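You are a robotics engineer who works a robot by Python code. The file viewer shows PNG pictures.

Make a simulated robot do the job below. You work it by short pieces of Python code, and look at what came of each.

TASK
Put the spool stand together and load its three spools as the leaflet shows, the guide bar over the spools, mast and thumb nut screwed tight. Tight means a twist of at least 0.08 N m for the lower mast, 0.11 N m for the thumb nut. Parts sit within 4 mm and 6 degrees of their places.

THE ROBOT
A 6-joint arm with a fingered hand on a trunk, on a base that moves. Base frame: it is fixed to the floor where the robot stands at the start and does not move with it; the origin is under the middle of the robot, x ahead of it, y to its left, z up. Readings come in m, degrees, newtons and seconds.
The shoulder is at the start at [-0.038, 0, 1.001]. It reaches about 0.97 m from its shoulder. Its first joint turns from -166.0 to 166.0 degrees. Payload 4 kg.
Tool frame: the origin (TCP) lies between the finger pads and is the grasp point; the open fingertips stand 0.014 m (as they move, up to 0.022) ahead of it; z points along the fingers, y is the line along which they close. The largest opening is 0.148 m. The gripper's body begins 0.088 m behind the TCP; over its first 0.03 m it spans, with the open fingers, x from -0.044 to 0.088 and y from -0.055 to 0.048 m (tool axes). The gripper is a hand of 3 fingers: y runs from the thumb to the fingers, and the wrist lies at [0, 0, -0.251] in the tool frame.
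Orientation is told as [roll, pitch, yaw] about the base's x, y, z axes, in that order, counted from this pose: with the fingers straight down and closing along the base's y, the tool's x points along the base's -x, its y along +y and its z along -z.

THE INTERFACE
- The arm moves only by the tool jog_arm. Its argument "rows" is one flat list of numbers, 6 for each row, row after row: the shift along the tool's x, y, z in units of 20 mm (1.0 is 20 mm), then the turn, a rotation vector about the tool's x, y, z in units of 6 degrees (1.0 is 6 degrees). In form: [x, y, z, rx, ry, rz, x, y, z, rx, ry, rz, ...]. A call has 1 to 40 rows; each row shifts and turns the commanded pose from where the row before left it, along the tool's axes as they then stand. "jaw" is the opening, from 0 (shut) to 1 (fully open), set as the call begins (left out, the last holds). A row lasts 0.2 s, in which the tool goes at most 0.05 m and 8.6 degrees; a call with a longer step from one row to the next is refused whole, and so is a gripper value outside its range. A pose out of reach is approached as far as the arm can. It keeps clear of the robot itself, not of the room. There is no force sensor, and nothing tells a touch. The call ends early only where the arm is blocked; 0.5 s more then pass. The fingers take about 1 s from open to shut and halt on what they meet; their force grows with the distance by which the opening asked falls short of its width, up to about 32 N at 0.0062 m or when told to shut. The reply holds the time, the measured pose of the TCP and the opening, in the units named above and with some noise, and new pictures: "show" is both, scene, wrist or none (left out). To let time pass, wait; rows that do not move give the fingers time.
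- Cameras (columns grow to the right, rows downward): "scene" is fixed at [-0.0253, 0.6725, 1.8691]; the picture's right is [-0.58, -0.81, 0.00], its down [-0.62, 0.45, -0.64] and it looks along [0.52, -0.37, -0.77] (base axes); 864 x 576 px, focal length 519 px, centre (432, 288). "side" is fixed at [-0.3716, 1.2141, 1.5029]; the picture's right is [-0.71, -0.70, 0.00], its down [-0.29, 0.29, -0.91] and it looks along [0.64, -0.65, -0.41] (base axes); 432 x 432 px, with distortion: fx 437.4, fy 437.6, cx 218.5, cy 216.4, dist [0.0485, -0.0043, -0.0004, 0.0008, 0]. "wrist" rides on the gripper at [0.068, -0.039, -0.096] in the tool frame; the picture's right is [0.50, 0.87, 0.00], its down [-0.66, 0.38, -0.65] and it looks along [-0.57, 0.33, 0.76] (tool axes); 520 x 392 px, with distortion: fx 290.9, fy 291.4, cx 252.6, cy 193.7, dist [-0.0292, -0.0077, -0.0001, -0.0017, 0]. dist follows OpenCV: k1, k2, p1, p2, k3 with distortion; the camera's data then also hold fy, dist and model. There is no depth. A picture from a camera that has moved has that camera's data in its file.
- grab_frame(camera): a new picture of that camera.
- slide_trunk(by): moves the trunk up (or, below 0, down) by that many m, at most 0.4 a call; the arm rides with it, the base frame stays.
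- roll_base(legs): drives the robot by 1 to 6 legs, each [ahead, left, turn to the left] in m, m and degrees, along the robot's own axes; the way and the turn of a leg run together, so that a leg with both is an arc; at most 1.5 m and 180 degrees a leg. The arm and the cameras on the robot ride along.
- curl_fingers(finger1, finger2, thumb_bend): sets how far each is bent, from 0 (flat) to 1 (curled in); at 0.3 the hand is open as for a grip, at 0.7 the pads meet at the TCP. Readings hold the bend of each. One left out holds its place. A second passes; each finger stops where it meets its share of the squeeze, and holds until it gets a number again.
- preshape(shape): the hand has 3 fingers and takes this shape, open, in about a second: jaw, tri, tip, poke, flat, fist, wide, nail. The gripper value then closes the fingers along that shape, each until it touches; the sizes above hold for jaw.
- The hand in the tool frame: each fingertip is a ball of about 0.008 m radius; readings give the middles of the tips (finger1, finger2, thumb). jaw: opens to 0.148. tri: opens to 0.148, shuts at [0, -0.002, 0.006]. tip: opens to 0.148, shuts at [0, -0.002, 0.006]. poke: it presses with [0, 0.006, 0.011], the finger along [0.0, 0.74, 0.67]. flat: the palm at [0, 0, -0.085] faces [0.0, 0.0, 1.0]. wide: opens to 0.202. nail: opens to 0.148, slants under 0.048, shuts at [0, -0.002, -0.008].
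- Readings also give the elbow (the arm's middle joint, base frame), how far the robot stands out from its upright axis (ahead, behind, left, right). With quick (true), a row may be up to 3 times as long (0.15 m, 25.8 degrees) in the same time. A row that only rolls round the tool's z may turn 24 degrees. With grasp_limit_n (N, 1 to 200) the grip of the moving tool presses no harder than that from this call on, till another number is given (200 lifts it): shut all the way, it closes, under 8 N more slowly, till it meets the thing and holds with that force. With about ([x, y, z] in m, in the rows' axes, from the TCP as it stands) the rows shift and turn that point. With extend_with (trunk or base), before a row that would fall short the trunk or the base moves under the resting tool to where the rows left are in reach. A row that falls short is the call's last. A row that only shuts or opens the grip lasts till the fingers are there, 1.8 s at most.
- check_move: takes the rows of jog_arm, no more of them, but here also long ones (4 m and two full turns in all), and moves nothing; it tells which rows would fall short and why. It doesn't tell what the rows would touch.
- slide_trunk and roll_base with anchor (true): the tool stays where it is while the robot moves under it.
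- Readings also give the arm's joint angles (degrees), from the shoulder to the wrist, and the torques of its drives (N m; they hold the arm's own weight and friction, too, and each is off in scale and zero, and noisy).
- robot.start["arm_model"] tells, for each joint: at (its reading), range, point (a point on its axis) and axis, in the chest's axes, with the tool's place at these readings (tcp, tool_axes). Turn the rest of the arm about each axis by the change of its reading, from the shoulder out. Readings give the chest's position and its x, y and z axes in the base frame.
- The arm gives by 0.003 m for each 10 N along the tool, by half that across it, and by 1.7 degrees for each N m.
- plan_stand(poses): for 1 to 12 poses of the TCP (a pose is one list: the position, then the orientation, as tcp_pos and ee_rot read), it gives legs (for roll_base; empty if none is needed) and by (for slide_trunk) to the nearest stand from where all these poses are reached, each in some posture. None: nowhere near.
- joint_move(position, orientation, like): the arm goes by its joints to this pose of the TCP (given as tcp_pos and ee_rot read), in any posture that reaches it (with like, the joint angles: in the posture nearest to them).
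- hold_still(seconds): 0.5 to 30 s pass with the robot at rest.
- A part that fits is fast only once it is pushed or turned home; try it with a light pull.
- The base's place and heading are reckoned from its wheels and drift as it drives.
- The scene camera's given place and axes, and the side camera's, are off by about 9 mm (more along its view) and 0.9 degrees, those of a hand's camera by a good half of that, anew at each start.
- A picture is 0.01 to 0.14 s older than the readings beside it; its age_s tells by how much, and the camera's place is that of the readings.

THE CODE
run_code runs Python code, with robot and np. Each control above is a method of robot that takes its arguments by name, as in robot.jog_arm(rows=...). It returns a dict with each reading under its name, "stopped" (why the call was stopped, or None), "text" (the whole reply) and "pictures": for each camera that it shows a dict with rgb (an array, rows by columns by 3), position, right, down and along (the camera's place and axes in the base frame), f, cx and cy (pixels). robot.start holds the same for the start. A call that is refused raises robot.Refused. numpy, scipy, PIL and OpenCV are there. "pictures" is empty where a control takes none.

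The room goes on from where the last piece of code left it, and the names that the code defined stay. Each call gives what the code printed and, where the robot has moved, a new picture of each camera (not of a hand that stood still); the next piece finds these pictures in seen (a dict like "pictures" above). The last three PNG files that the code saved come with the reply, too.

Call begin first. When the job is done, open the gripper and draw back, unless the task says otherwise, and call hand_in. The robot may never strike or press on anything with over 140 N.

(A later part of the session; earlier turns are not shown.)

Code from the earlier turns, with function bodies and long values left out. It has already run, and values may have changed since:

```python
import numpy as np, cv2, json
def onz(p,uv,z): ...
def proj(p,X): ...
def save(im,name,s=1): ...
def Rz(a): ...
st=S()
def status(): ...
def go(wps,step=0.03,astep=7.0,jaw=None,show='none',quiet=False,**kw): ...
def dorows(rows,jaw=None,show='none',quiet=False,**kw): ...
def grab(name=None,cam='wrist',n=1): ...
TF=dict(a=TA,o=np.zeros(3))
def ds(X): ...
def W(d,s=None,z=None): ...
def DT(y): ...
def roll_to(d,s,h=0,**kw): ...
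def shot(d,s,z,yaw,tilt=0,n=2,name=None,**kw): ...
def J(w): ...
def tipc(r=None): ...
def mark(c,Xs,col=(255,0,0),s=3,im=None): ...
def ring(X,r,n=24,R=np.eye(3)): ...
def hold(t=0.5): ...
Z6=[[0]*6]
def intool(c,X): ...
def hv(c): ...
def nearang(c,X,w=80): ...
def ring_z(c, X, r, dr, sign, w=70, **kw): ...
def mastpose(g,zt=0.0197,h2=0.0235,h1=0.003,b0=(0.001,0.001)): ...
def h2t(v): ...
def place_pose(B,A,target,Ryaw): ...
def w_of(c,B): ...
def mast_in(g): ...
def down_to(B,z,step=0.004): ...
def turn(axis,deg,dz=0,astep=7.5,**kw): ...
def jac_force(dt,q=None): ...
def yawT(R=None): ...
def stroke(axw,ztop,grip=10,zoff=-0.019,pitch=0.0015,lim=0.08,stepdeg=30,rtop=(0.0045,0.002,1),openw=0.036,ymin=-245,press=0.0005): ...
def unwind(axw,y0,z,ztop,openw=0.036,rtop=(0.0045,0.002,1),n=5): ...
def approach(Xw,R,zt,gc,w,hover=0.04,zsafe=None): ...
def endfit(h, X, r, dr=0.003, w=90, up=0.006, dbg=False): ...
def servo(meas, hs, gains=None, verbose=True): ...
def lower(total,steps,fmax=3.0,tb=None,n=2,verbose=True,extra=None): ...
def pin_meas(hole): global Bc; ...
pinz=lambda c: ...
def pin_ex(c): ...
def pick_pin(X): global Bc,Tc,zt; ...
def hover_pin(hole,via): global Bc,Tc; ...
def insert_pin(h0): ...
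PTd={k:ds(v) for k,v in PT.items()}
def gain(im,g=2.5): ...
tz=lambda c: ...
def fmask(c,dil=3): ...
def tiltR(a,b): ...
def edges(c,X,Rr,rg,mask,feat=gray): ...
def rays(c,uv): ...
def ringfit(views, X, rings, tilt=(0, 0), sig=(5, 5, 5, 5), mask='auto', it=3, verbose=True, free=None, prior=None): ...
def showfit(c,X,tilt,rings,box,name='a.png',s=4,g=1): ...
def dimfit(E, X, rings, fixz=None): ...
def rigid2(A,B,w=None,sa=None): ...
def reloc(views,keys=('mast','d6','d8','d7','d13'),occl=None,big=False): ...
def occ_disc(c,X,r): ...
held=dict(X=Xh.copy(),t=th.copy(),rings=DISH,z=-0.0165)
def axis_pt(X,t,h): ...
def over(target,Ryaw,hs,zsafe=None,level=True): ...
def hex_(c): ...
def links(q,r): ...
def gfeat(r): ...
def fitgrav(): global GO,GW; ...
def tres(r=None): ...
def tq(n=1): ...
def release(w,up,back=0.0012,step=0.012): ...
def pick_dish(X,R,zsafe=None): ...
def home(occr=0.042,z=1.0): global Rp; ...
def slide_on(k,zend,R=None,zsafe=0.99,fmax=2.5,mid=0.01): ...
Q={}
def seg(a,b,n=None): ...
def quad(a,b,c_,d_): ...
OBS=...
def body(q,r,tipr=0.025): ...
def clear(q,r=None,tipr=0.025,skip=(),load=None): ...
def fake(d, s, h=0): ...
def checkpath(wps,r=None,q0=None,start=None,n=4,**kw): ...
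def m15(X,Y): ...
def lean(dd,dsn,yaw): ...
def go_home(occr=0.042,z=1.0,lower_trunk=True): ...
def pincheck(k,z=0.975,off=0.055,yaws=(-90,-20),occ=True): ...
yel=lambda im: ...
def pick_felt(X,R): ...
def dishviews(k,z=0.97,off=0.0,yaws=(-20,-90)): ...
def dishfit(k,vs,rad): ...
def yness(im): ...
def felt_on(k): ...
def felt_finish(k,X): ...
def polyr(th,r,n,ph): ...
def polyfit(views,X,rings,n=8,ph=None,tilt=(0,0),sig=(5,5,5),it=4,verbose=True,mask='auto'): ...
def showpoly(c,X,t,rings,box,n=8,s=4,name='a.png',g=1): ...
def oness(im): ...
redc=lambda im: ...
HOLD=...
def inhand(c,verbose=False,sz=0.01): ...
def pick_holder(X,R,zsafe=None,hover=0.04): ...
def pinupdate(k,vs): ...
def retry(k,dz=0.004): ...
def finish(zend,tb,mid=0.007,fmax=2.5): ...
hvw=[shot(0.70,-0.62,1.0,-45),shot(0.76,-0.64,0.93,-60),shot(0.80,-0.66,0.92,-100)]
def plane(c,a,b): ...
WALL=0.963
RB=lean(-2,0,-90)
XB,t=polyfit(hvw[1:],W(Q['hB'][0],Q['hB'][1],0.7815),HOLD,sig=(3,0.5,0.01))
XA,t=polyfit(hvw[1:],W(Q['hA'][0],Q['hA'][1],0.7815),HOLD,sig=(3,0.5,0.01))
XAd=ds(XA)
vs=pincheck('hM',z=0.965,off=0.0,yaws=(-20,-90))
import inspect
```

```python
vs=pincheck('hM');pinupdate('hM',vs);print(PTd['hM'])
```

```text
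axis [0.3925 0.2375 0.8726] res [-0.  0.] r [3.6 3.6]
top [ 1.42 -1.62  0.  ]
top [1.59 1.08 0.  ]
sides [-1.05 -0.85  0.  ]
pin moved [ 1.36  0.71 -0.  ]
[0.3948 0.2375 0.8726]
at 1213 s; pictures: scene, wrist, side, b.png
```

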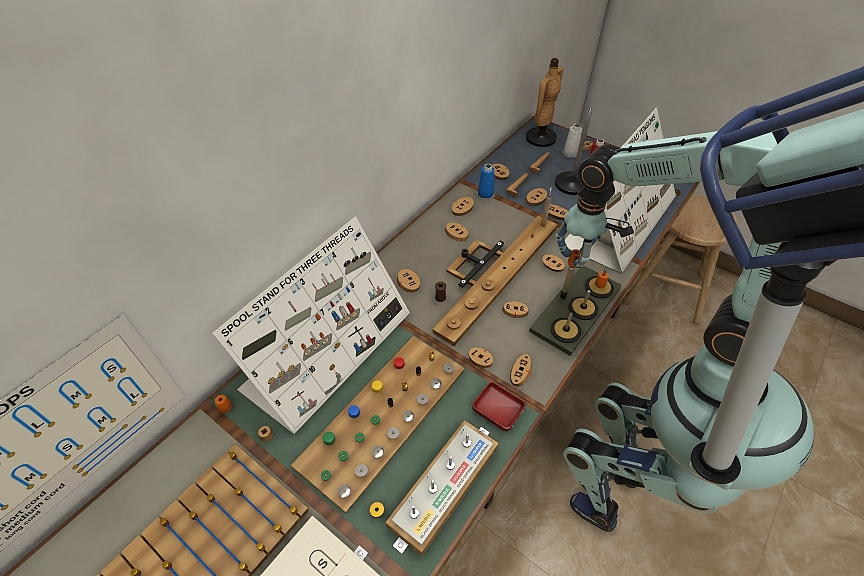

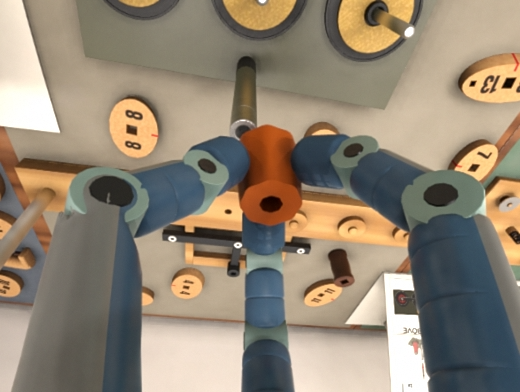

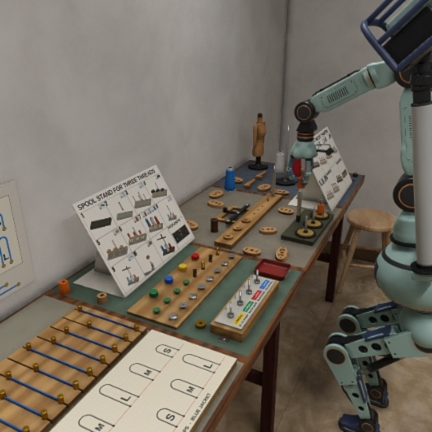

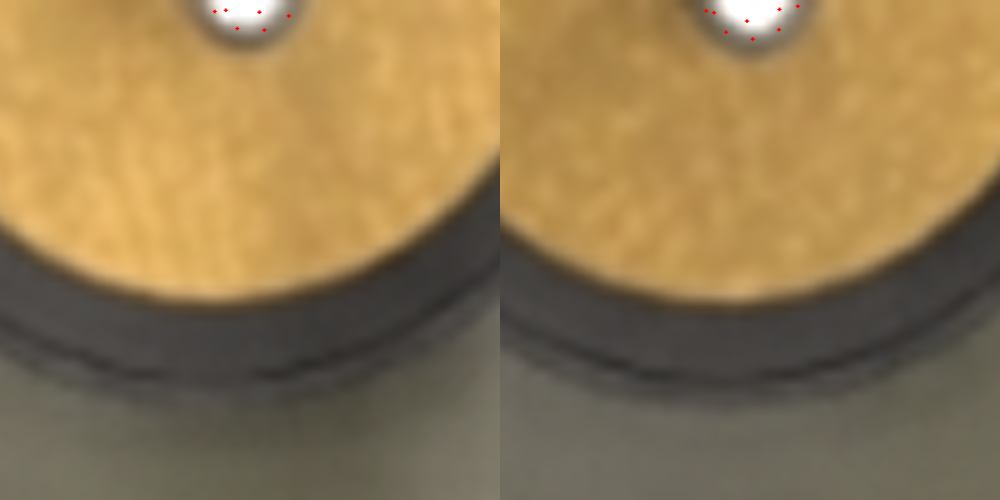

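```python
PTd['hM']=np.array([0.3938,0.237,0.8726])
vs=pincheck('hM',z=0.965,off=0.03)
for c in vs: print(proj(c,W(PTd['hM'])))
```

```text
axis [0.3939 0.2372 0.8726] res [-0. -0.] r [4.  3.9]
top [ 0.5 -0.3  0. ]
top [-0.34  0.05  0.  ]
sides [ 0.14 -0.15  0.  ]
[263.2969  47.4192]
[262.5843  48.1147]
at 1217 s; pictures: scene, wrist, side, b.png
```

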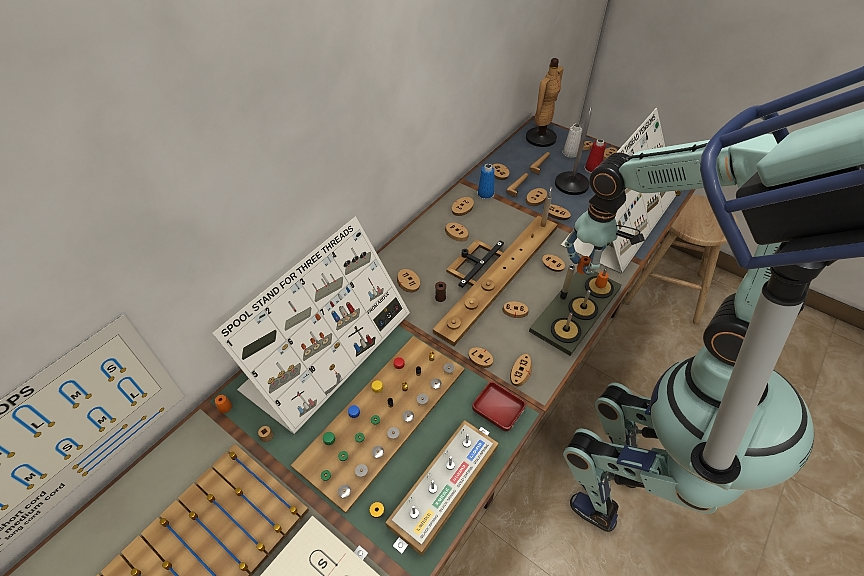

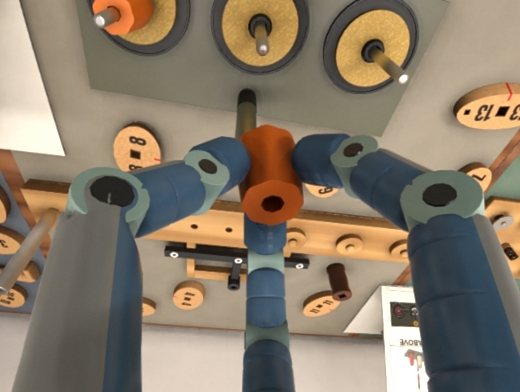

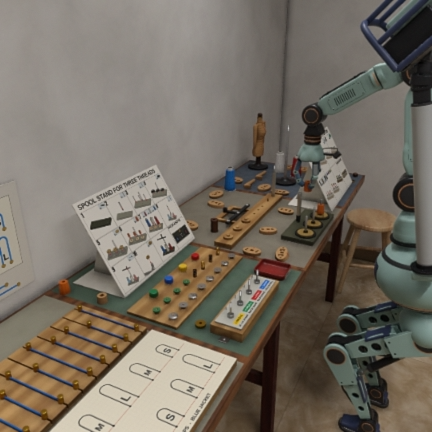

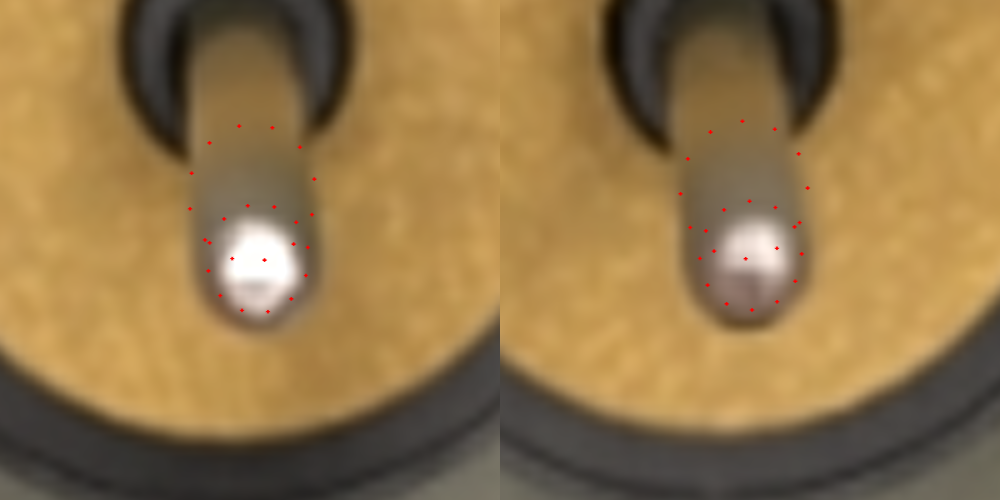

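```python
ok=slide_on('hM',0.8144,zsafe=0.965,mid=0.007);print(ok)
```

```text
pfit [  0.49   0.94 -28.     0.42   2.88 -12.64] [(0, 34, 0.1, 0.16), (1, 40, 0.15, 0.1), (2, 19, 0.2, 0.17), (3, 48, 0.07, 0.18)]
pfit [  0.09   1.07 -27.99   1.01   1.76  32.51] [(0, 33, 0.05, 0.34), (1, 40, 0.15, 0.13), (2, 18, 0.36, 0.51), (3, 48, 0.07, 0.19)]
diff [  0.14  -0.95 -14.35] | diff [  0.17   0.15 -11.48] | diff [ 0.46  0.48 -9.49] | diff [-0.62 -0.34 -5.59] | final diff [-0.27 -0.24 -4.11]
2.0/2.0 [-1.1 -0.3 -0.1] z 0.8762[ -0.5   0.4 -26.5][0.5 1.7]
 | 4.0/3.6 [-0.9  0.2  0.7] z 0.8746[ -0.6   0.4 -26.5][0.5 1.8]
 | 6.0/6.2 [-1.1 -0.5  0. ] z 0.8719[ -0.5   0.5 -26.6][0.5 1.6]
 | 8.0/7.6 [-1.5 -0.3 -0.1] z 0.8705[ -0.4   0.7 -26.7][0.5 1.4]
 | 10.0/10.1 [-1.  -0.6  0.6] z 0.8679[ -0.3   0.6 -26.7][1.  2.7]
 | 12.0/11.7 [-1.6 -0.7 -0.1] z 0.8662[ -0.5   0.8 -26.8][0.9 2.6]
 | 
6.8/7.5 [-0.4 -0.3 -0.1] z 0.8587
 | 13.7/14.4 [-0.5 -0.3  0.6] z 0.8518
 | 20.5/20.9 [-0.3  0.4 -0.5] z 0.8453
 | 27.3/27.9 [-0.8 -0.4  0.3] z 0.8382
 | 34.1/34.2 [-0.5  0.1 -1. ] z 0.8320
 | 41.0/41.6 [-0.7 -0.5  0.4] z 0.8246
 | 47.8/48.5 [-1.1 -1.   0.6] z 0.8177
 | 49.3/50.2 [-0.7 -0.3  0.8] z 0.8160
 | 50.8/50.4 [-0.2  0.1 -4.9] z 0.8158
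 | CONTACT
end 0.8157557261800304 True
True
at 1247 s; pictures: scene, wrist, side
```

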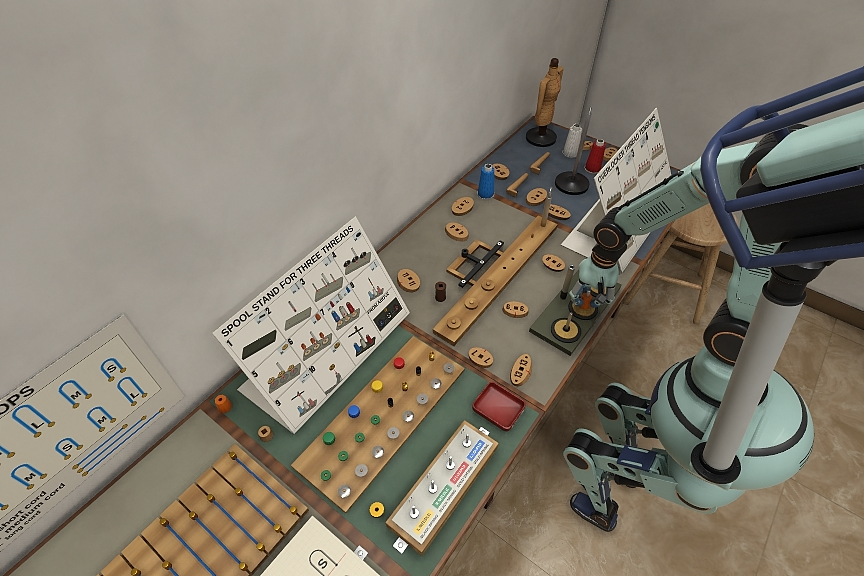

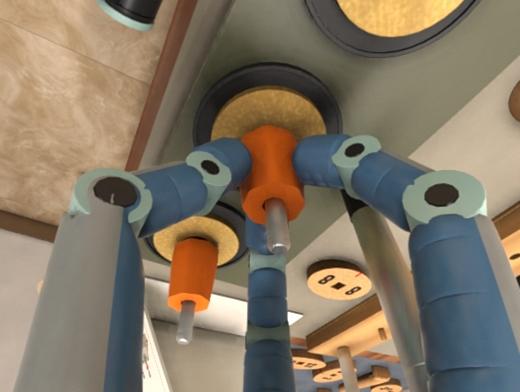

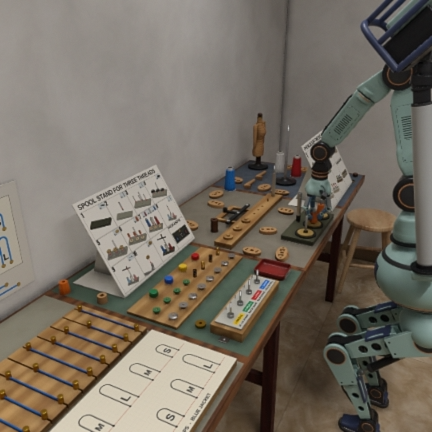

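```python
release(0.042,1.0)
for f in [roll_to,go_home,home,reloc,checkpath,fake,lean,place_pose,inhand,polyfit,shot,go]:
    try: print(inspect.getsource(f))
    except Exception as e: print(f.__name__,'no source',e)
print(OBS, WALL, HOLD)
```

```text
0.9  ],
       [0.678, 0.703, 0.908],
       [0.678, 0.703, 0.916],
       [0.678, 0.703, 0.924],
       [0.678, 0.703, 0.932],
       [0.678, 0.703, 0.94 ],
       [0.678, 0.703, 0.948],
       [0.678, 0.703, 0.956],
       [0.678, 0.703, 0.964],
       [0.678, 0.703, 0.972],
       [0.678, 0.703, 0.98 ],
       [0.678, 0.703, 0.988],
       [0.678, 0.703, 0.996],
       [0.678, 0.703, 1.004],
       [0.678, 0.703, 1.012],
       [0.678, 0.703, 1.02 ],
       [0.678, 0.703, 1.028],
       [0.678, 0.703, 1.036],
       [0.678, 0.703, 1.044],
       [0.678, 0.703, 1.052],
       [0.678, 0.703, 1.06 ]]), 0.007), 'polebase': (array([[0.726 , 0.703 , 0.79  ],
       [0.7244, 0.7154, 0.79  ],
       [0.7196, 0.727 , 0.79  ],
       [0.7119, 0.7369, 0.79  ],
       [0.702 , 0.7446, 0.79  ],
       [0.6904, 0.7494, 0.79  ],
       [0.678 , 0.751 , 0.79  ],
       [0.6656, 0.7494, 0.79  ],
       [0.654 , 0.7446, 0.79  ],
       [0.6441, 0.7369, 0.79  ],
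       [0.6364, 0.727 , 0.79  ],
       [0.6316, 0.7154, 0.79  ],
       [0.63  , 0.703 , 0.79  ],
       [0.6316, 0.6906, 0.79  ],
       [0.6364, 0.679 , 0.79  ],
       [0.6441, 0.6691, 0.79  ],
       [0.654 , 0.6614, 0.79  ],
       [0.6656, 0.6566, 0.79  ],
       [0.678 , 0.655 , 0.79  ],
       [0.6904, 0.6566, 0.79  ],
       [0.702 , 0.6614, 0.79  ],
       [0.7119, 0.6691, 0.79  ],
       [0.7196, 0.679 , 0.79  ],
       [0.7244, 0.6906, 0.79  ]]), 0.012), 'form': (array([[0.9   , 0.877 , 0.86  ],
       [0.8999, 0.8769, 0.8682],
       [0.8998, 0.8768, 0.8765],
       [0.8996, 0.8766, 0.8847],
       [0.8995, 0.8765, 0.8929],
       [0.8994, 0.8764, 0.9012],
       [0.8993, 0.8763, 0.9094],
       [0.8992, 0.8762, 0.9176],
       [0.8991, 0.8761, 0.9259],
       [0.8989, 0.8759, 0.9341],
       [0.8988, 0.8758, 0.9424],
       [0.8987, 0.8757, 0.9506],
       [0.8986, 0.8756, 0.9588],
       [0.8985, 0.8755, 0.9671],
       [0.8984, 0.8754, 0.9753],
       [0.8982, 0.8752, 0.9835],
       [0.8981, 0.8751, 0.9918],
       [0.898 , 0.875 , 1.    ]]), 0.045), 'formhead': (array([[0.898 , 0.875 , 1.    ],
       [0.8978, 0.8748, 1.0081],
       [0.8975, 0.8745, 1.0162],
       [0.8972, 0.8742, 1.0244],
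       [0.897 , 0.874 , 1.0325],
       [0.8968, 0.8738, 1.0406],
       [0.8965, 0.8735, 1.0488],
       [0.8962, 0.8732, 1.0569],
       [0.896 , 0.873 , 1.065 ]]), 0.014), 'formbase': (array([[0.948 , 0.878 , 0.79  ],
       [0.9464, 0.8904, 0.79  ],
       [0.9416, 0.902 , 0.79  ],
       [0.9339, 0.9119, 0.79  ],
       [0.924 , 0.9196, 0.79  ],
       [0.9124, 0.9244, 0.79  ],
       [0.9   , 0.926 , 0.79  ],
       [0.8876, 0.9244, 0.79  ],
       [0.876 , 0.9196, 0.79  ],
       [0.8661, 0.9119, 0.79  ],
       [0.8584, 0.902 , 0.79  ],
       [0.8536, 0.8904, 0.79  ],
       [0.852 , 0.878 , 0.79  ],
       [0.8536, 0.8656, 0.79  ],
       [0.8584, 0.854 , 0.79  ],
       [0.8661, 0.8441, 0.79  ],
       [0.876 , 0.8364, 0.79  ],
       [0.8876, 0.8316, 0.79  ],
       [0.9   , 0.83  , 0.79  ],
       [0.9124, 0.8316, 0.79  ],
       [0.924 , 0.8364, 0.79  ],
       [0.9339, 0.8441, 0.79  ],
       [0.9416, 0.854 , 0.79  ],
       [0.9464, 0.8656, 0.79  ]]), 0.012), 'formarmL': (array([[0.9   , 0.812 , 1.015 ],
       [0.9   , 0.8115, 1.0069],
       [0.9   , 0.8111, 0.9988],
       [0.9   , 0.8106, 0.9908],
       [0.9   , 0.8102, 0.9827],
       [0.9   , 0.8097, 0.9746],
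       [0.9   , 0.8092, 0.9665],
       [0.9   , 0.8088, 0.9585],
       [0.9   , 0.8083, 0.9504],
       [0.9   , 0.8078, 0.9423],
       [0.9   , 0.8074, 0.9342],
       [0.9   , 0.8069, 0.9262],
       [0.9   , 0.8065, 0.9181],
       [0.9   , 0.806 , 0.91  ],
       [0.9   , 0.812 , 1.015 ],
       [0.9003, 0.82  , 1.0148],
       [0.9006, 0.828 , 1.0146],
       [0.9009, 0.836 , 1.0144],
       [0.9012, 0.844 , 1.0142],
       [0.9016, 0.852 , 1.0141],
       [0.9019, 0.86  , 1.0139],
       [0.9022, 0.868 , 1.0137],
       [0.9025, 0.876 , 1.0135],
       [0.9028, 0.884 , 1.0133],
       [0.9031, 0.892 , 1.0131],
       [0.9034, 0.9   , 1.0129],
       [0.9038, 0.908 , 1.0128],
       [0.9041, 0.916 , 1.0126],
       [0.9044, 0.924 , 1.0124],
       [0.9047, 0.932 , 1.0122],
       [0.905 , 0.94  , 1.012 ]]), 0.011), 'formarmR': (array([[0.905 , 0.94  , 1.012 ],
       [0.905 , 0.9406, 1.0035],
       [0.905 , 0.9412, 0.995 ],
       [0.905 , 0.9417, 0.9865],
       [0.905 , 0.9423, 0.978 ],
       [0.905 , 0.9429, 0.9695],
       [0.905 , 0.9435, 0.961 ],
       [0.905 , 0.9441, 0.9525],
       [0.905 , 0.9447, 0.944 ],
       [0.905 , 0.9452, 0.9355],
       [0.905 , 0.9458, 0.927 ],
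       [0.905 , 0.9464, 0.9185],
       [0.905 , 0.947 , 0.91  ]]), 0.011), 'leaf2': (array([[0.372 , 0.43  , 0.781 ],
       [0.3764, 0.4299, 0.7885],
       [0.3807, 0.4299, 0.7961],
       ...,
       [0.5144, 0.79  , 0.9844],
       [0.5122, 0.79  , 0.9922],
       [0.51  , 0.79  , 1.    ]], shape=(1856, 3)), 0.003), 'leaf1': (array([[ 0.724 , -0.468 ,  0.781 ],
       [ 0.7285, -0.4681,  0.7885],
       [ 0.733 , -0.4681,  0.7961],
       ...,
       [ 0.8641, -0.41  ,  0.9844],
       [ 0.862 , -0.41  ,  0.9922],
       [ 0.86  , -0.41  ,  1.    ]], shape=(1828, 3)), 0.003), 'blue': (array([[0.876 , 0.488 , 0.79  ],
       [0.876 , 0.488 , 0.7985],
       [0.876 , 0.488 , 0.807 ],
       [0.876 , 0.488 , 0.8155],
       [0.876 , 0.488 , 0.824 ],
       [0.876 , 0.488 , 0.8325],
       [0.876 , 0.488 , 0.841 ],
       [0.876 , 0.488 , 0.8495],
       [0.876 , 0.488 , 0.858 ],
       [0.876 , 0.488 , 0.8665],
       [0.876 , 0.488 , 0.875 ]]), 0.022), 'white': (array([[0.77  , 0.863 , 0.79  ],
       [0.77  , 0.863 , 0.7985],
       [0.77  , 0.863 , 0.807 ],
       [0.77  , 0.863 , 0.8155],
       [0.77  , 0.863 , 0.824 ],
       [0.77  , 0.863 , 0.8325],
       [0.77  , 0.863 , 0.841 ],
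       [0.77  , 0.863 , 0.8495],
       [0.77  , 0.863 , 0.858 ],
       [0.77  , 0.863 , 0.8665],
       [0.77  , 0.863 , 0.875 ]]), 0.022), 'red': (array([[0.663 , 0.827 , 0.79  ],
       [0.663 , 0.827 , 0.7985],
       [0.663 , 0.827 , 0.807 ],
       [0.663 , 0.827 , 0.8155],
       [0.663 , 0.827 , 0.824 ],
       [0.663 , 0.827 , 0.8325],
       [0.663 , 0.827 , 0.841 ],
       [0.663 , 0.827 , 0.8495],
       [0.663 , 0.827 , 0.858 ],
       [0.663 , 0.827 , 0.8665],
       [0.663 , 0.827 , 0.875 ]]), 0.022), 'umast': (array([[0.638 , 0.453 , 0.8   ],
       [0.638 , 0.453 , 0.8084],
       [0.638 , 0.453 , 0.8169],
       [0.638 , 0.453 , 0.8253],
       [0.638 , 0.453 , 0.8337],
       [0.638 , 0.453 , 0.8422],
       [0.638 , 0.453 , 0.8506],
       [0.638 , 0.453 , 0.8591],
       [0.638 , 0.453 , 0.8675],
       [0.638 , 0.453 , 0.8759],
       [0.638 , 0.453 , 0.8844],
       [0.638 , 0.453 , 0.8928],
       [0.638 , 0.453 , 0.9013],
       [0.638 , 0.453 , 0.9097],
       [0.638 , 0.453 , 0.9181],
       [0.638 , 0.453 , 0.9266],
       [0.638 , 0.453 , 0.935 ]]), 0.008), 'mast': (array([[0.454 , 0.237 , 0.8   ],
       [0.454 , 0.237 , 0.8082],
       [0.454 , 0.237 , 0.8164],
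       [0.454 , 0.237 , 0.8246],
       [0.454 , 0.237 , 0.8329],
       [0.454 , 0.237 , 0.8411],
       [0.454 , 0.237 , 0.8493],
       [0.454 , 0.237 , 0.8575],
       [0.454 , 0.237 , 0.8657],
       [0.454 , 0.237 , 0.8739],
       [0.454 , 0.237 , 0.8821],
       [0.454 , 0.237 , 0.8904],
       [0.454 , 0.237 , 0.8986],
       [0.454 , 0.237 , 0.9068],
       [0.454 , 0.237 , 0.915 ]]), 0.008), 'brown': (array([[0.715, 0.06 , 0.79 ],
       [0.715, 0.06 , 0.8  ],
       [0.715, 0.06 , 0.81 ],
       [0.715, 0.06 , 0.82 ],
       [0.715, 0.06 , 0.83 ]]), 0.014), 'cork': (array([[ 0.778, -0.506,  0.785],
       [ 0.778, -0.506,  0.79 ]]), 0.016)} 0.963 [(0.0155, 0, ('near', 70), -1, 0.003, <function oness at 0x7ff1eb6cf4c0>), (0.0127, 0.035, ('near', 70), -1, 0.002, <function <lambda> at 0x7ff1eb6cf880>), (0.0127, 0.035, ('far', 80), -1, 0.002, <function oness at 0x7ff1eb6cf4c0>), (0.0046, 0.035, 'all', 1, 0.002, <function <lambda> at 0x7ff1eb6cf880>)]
at 1252 s; pictures: scene, wrist, side
```

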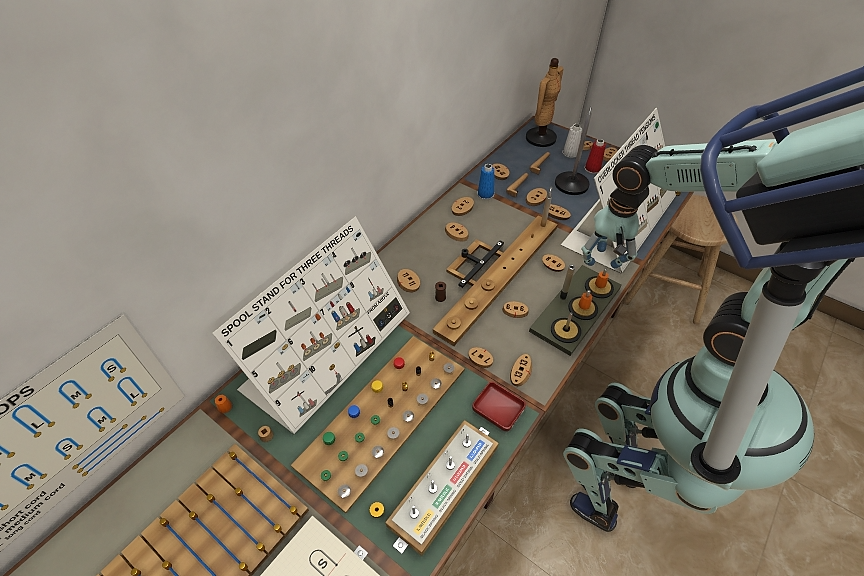

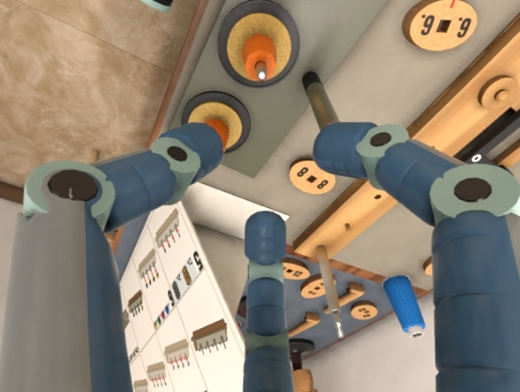

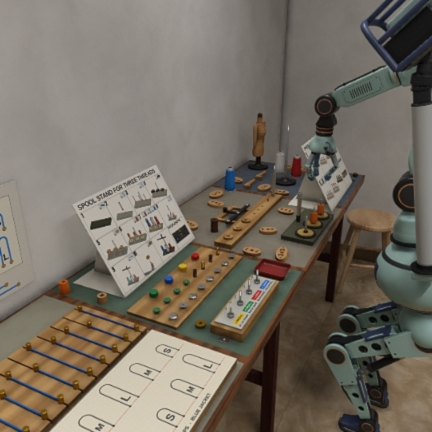

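```python
go((W(0.45,0.2,1.1),DT(-90)),quiet=True)
roll_to(0.10,-0.53);roll_to(0.235,-0.56)
dorows(Z6*4,jaw=J(0.046),quiet=True)
status();print(ds(st.p))
RA=lean(-6,-9,-90)
checkpath([(W(0.60,-0.58,1.02),DT(-90)),(W(0.78,-0.61,0.95),RA),(W(0.84,-0.60,0.89),RA)],start=(st.cp,st.cR))
```

```text
base (array([ 0.1015, -0.5284]), np.float64(-0.7221068491855434)) None ['robot x, y, heading: [-0.0607, 0.5303, 16.7]', 'stands out: [0.391, 0.316, 0.345, 0.26]']
base (array([ 0.2409, -0.5616]), np.float64(-0.8221068491855412)) None ['robot x, y, heading: [0.0624, 0.6037, 16.6]', 'stands out: [0.396, 0.314, 0.346, 0.26]']
t 1263.1 p [0.383  0.7245 1.0994] rpy [0.1, 0.0, -72.8] err mm [-4.4 -2.4 -0.6] deg [ 0.02 -0.41 -0.  ] open 0.0485 q [-4.7, -11.9, 0.0, 100.9, -0.9, 79.7, 4.3] stop None
[ 0.583  -0.5809  1.0994]
[ 0.6  -0.58  1.02] [ -4.  -7.   0. 109.  -1.  67.   4.] [(218, 'finger', 'leaf1'), (256, 'finger', 'cork'), (303, 'wrist', 'wall')]
[ 0.78 -0.61  0.95] [-11.  20.   0.  83. -14.  62.  16.] [(95, 'finger', 'leaf1'), (144, 'palm', 'wall'), (152, 'finger', 'cork')]
[ 0.84 -0.6   0.89] [ -9.  32.   0.  71. -13.  61.  14.] [(83, 'finger', 'leaf1'), (114, 'palm', 'wall'), (129, 'finger', 'cork')]
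at 1263 s; pictures: scene, wrist, side
```

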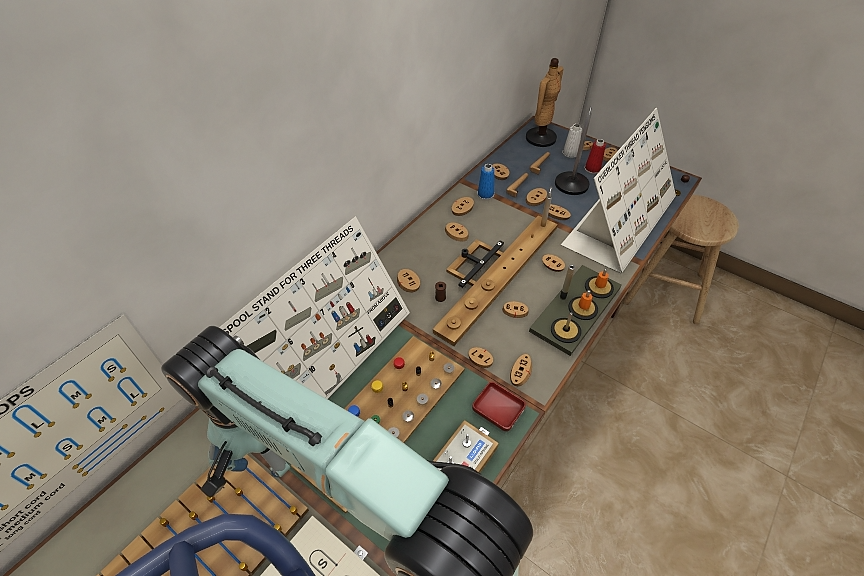

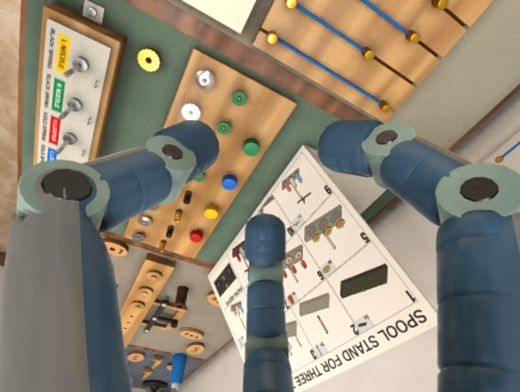

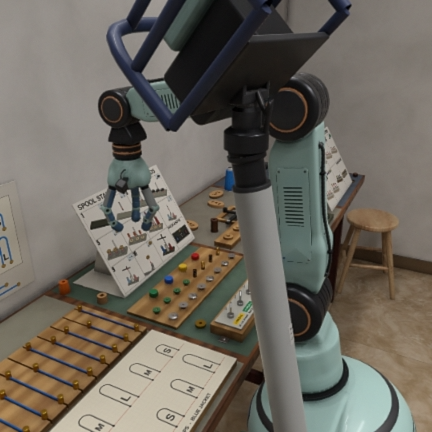

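```python
go([(W(0.60,-0.58,1.02),DT(-90)),(W(0.78,-0.61,0.95),RA)],quiet=True);v1=grab(n=2)
go((W(0.84,-0.60,0.89),RA),quiet=True);v2=grab(n=2)
XA=W(XAd[0],XAd[1],0.7812)
for v in (v1,v2): print(proj(v,XA),proj(v,XA+[0,0,0.035]))
save(np.hstack([mark(v,np.vstack([ring(XA,0.0155,16),ring(XA+[0,0,0.035],0.0127,16)]),s=2) for v in (v1,v2)]),'a.png')
```

```text
[316.2742 150.4303] [321.0863 172.9368]
[281.1251 165.2428] [284.1877 195.3908]
at 1266 s; pictures: scene, wrist, side
```

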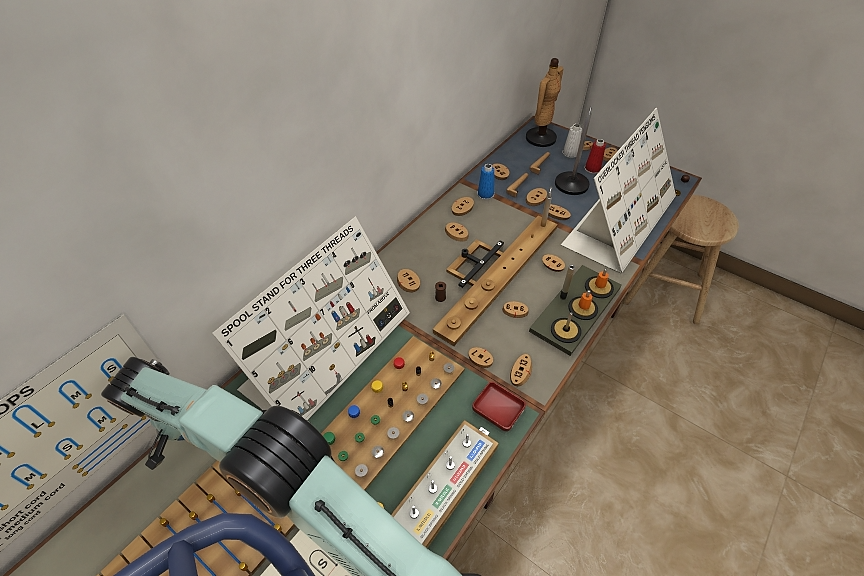

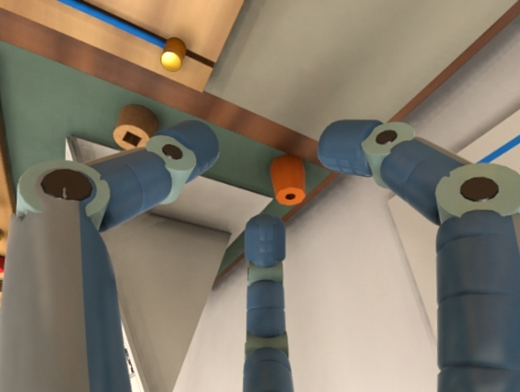

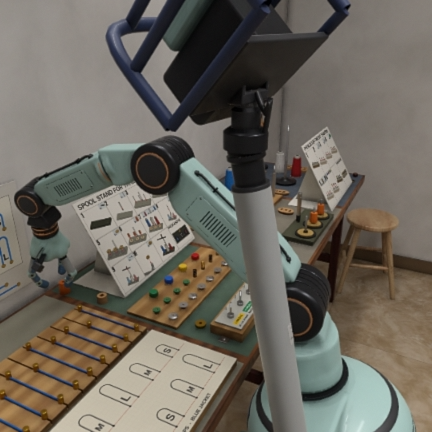

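```python
Xg=onz(v2,np.array([290.,196.]),0.7812+0.035);Xg[2]=0.7812;print(ds(Xg))
Xn,t=polyfit(v2,Xg,HOLD,sig=(4,0.3,0.01));print(ds(Xn))
showpoly(v2,Xn,t,HOLD,(140,220,250,330),s=8)
sh=ds(Xn)[:2]-XAd[:2];print('shift',sh)
# table/wall edge and leaflet edges in this view
for uv in [(216,280),(250,246),(400,121),(470,51),(519,5)]: print(uv,np.round(ds(onz(v2,np.array(uv,float),0.7812)),3))
for uv in [(66,138),(286,206),(200,182)]: print('leaf foot',uv,np.round(ds(onz(v2,np.array(uv,float),0.783)),3))
save(cv2.resize(v2['rgb'],None,fx=2,fy=2,interpolation=cv2.INTER_CUBIC),'c.png')
```

```text
[ 0.9113 -0.5231  0.7812]
pfit [709.47 770.22 785.33  -0.     0.    47.53] [(0, 40, -0.18, 0.45), (1, 40, 0.2, 0.48), (2, 40, 0.76, 0.65), (3, 48, -0.29, 0.28)]
[ 0.9081 -0.5267  0.7853]
shift [ 0.0017 -0.0053]
(216, 280) [ 0.967 -0.241  0.781]
(250, 246) [ 0.958 -0.372  0.781]
(400, 121) [ 0.961 -0.61   0.781]
(470, 51) [ 0.954 -0.672  0.781]
(519, 5) [ 0.953 -0.705  0.781]
leaf foot (66, 138) [ 0.733 -0.464  0.783]
leaf foot (286, 206) [ 0.946 -0.473  0.783]
leaf foot (200, 182) [ 0.85  -0.465  0.783]
at 1266 s; pictures: a.png, c.png
```

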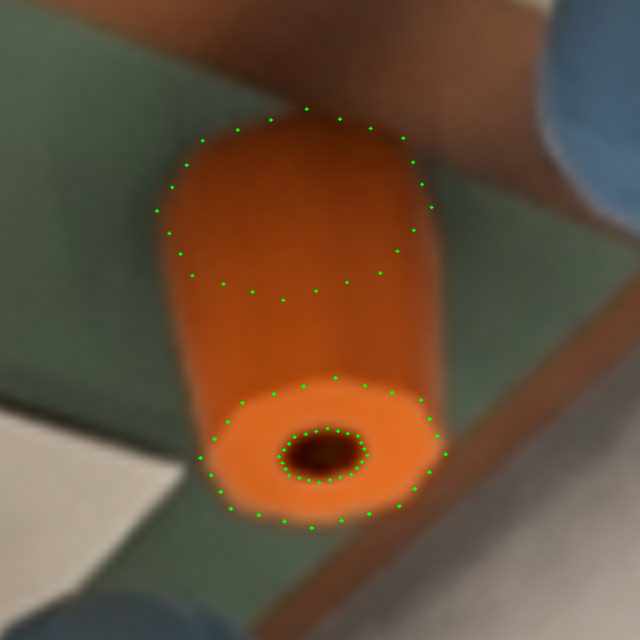

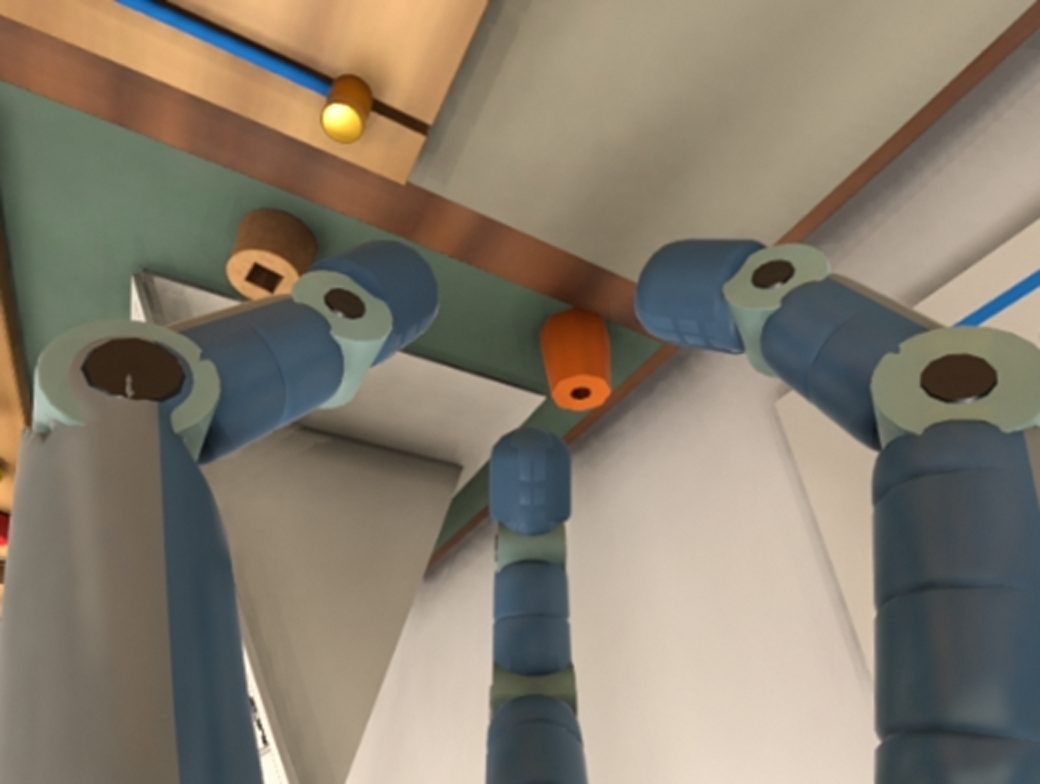

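```python
WALL=0.960
Xn2=W(0.910,-0.525,0.7812)
pg=np.r_[Xn2[:2],0.7812+0.028]-RA@np.array([0,0.0015,0])
ax=RA[:,2]
checkpath([(pg-ax*0.06,RA),(pg-ax*0.03,RA),(pg,RA)],start=(st.cp,st.cR))
print(np.round(ds(pg-ax*0.06),3), ax)
```

```text
[ 0.902 -0.534  0.868] [ -2.  45.   0.  51. -10.  68.   5.] [(19, 'palm', 'wall'), (38, 'palm', 'leaf1'), (97, 'finger', 'cork')]
[ 0.905 -0.53   0.839] [ -2.  47.   0.  52. -10.  65.   5.] [(16, 'palm', 'wall'), (42, 'palm', 'leaf1'), (80, 'finger', 'cork')]
[ 0.909 -0.525  0.809] [ -1.  49.   0.  52. -10.  62.   5.] [(13, 'palm', 'wall'), (32, 'wrist', 'leaf1'), (64, 'finger', 'cork')]
[ 0.902 -0.534  0.868] [ 0.1461 -0.1178 -0.9822]
at 1266 s; pictures: none, as the robot has not moved
```

```python
RA=lean(-8,-8,-90);ax=RA[:,2]
pg=np.r_[Xn2[:2],0.7812+0.028]-RA@np.array([0,0.0015,0])
ph=pg-ax*0.065+Rz(TF['a'])@np.array([-0.012,0.008,0])
checkpath([(ph,RA),(pg-ax*0.03,RA),(pg,RA)],start=(st.cp,st.cR))
go((ph,RA),step=0.015,quiet=True);hold();v3=grab(n=2)
Xn,t=polyfit([v2,v3],Xn2,HOLD,sig=(4,3,0.01));print(ds(Xn))
Xn3,t=polyfit(v3,Xn,HOLD,sig=(4,0.01,0.01));print(ds(Xn3))
u,v=proj(v3,Xn+[0,0,0.017]).astype(int)
showpoly(v3,Xn,t,HOLD,(max(v-55,0),v+55,u-55,u+55),s=6)
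```

```text
[ 0.887 -0.542  0.873] [ -2.  39.   0.  60. -10.  61.   6.] [(38, 'palm', 'wall'), (38, 'palm', 'leaf1'), (91, 'finger', 'cork')]
[ 0.904 -0.529  0.838] [-1. 45.  0. 56. -9. 60.  4.] [(21, 'palm', 'wall'), (38, 'palm', 'leaf1'), (77, 'finger', 'cork')]
[ 0.909 -0.525  0.809] [ -1.  47.   0.  55. -10.  58.   5.] [(17, 'palm', 'wall'), (28, 'wrist', 'leaf1'), (62, 'finger', 'cork')]
pfit [712.43 768.72 782.98  -0.    -0.     3.53] [(0, 40, 0.69, 0.45), (1, 40, 0.57, 0.47), (2, 40, 0.93, 0.52), (3, 48, -0.25, 0.49), (0, 40, 0.06, 0.28), (1, 40, -0.17, 0.71), (2, 40, 0.89, 0.25), (3, 48, -0.13, 0.25)]
[ 0.9105 -0.5244  0.783 ]
pfit [712.74 768.74 782.98   0.    -0.     3.87] [(0, 40, 0.31, 0.26), (1, 40, 0.02, 0.66), (2, 40, 0.72, 0.22), (3, 48, -0.1, 0.09)]
[ 0.9108 -0.5243  0.783 ]
at 1269 s; pictures: scene, wrist, side, a.png
```

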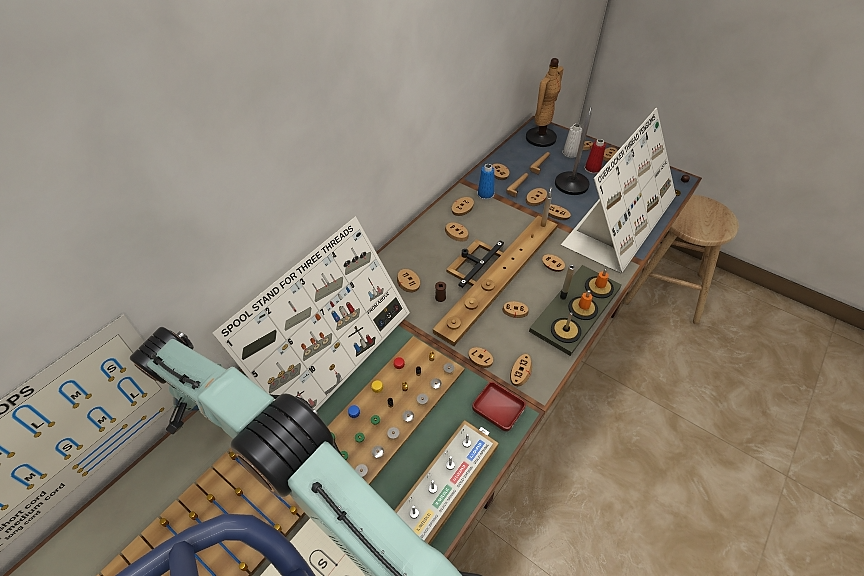

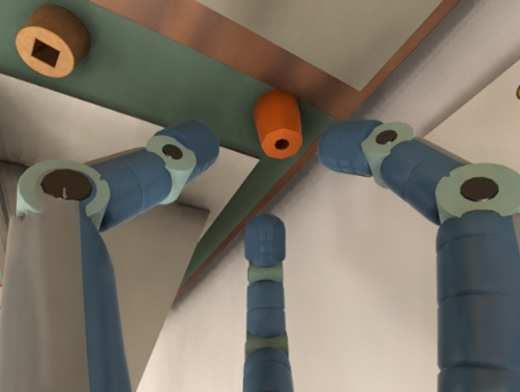

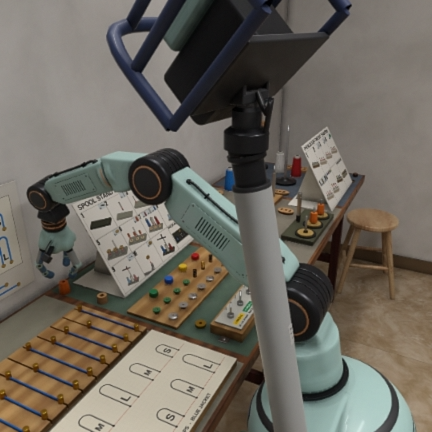

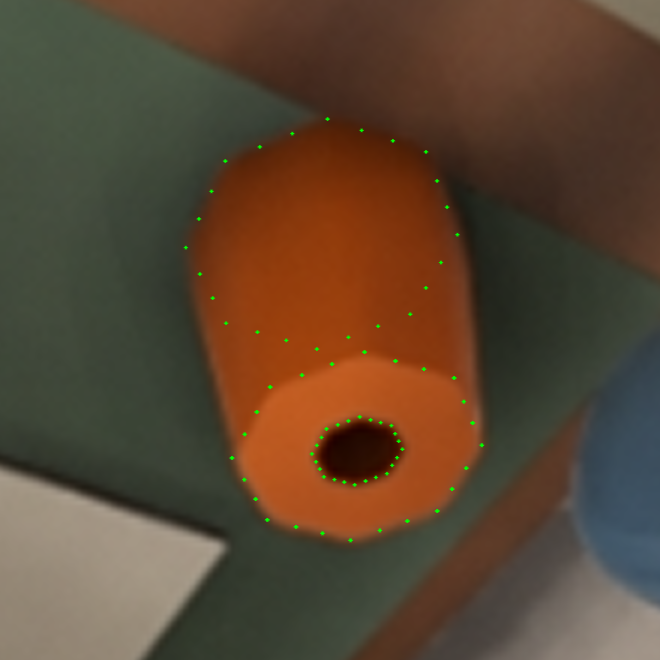

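```python
XA=np.r_[Xn3[:2],0.7822]
pg=XA+[0,0,0.0225]-RA@np.array([0,0.0015,0.006])
go((pg-ax*0.035,RA),step=0.01,quiet=True);c=grab();st.cp=st.cp+0.7*(c['fp']-st.cp)
tb=tq(4)
go((pg,RA),step=0.007,quiet=True);hold();c=grab(n=2);print('err',np.round((c['fp']-pg)*1e3,2),np.round(jac_force(tq(4)-tb)[:3],1))
Xd,t=polyfit(c,XA,HOLD,sig=(4,0.3,0.01));e=intool(c,Xd+[0,0,0.0225])-[0,0.0015,0.006];print('in tool',e*1e3)
showpoly(c,Xd,t,HOLD,(90,270,180,360),s=5)
```

```text
err [-0.36 -1.34  1.39] [ 0.8  0.3 -0.2]
pfit [711.16 769.69 784.04  -0.     0.     4.03] [(0, 40, -0.07, 0.23), (1, 40, 0.02, 0.67), (2, 34, 0.39, 0.45), (3, 48, -0.1, 0.22)]
in tool [ 2.4755 -0.405  -0.8595]
at 1275 s; pictures: scene, wrist, side, a.png
```

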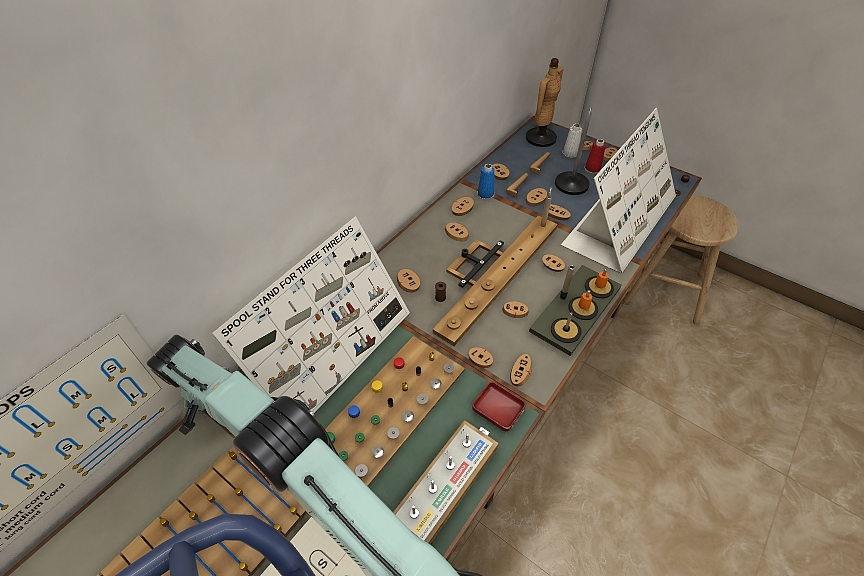

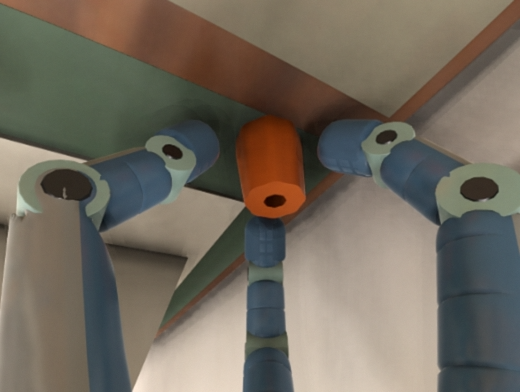

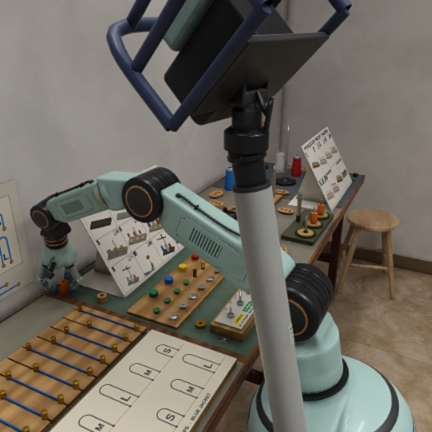

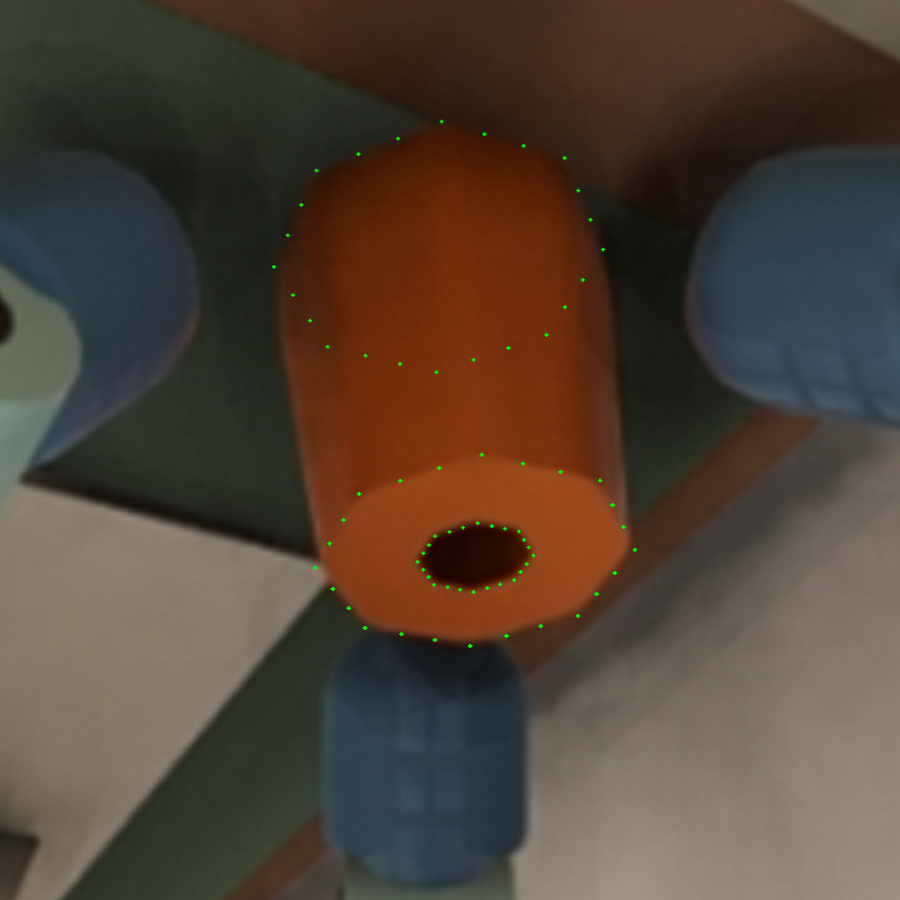

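```python
go((st.cp+st.cR@np.r_[0.0016,-0.0003,0],st.cR),quiet=True)
dorows(Z6*4,jaw=0.0,grasp_limit_n=12,quiet=True);g0=grab(n=2);print(st.r['opening'],tipc())
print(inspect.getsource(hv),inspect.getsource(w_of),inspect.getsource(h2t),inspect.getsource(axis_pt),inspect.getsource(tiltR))
go((st.cp-ax*0.03+Rz(TF['a'])@np.array([-0.004,0.003,0]),st.cR),step=0.005,quiet=True);hold(1);g1=grab(n=2);print(st.r['opening'],tipc())
```

```text
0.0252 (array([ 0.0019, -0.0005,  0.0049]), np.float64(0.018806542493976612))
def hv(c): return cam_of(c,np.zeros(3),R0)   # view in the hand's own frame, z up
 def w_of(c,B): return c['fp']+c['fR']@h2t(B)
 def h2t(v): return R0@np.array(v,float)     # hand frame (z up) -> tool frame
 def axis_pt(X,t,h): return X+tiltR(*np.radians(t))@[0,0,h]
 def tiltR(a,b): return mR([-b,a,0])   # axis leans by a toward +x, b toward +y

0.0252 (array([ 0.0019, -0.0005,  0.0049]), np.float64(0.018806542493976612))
at 1280 s; pictures: scene, wrist, side
```

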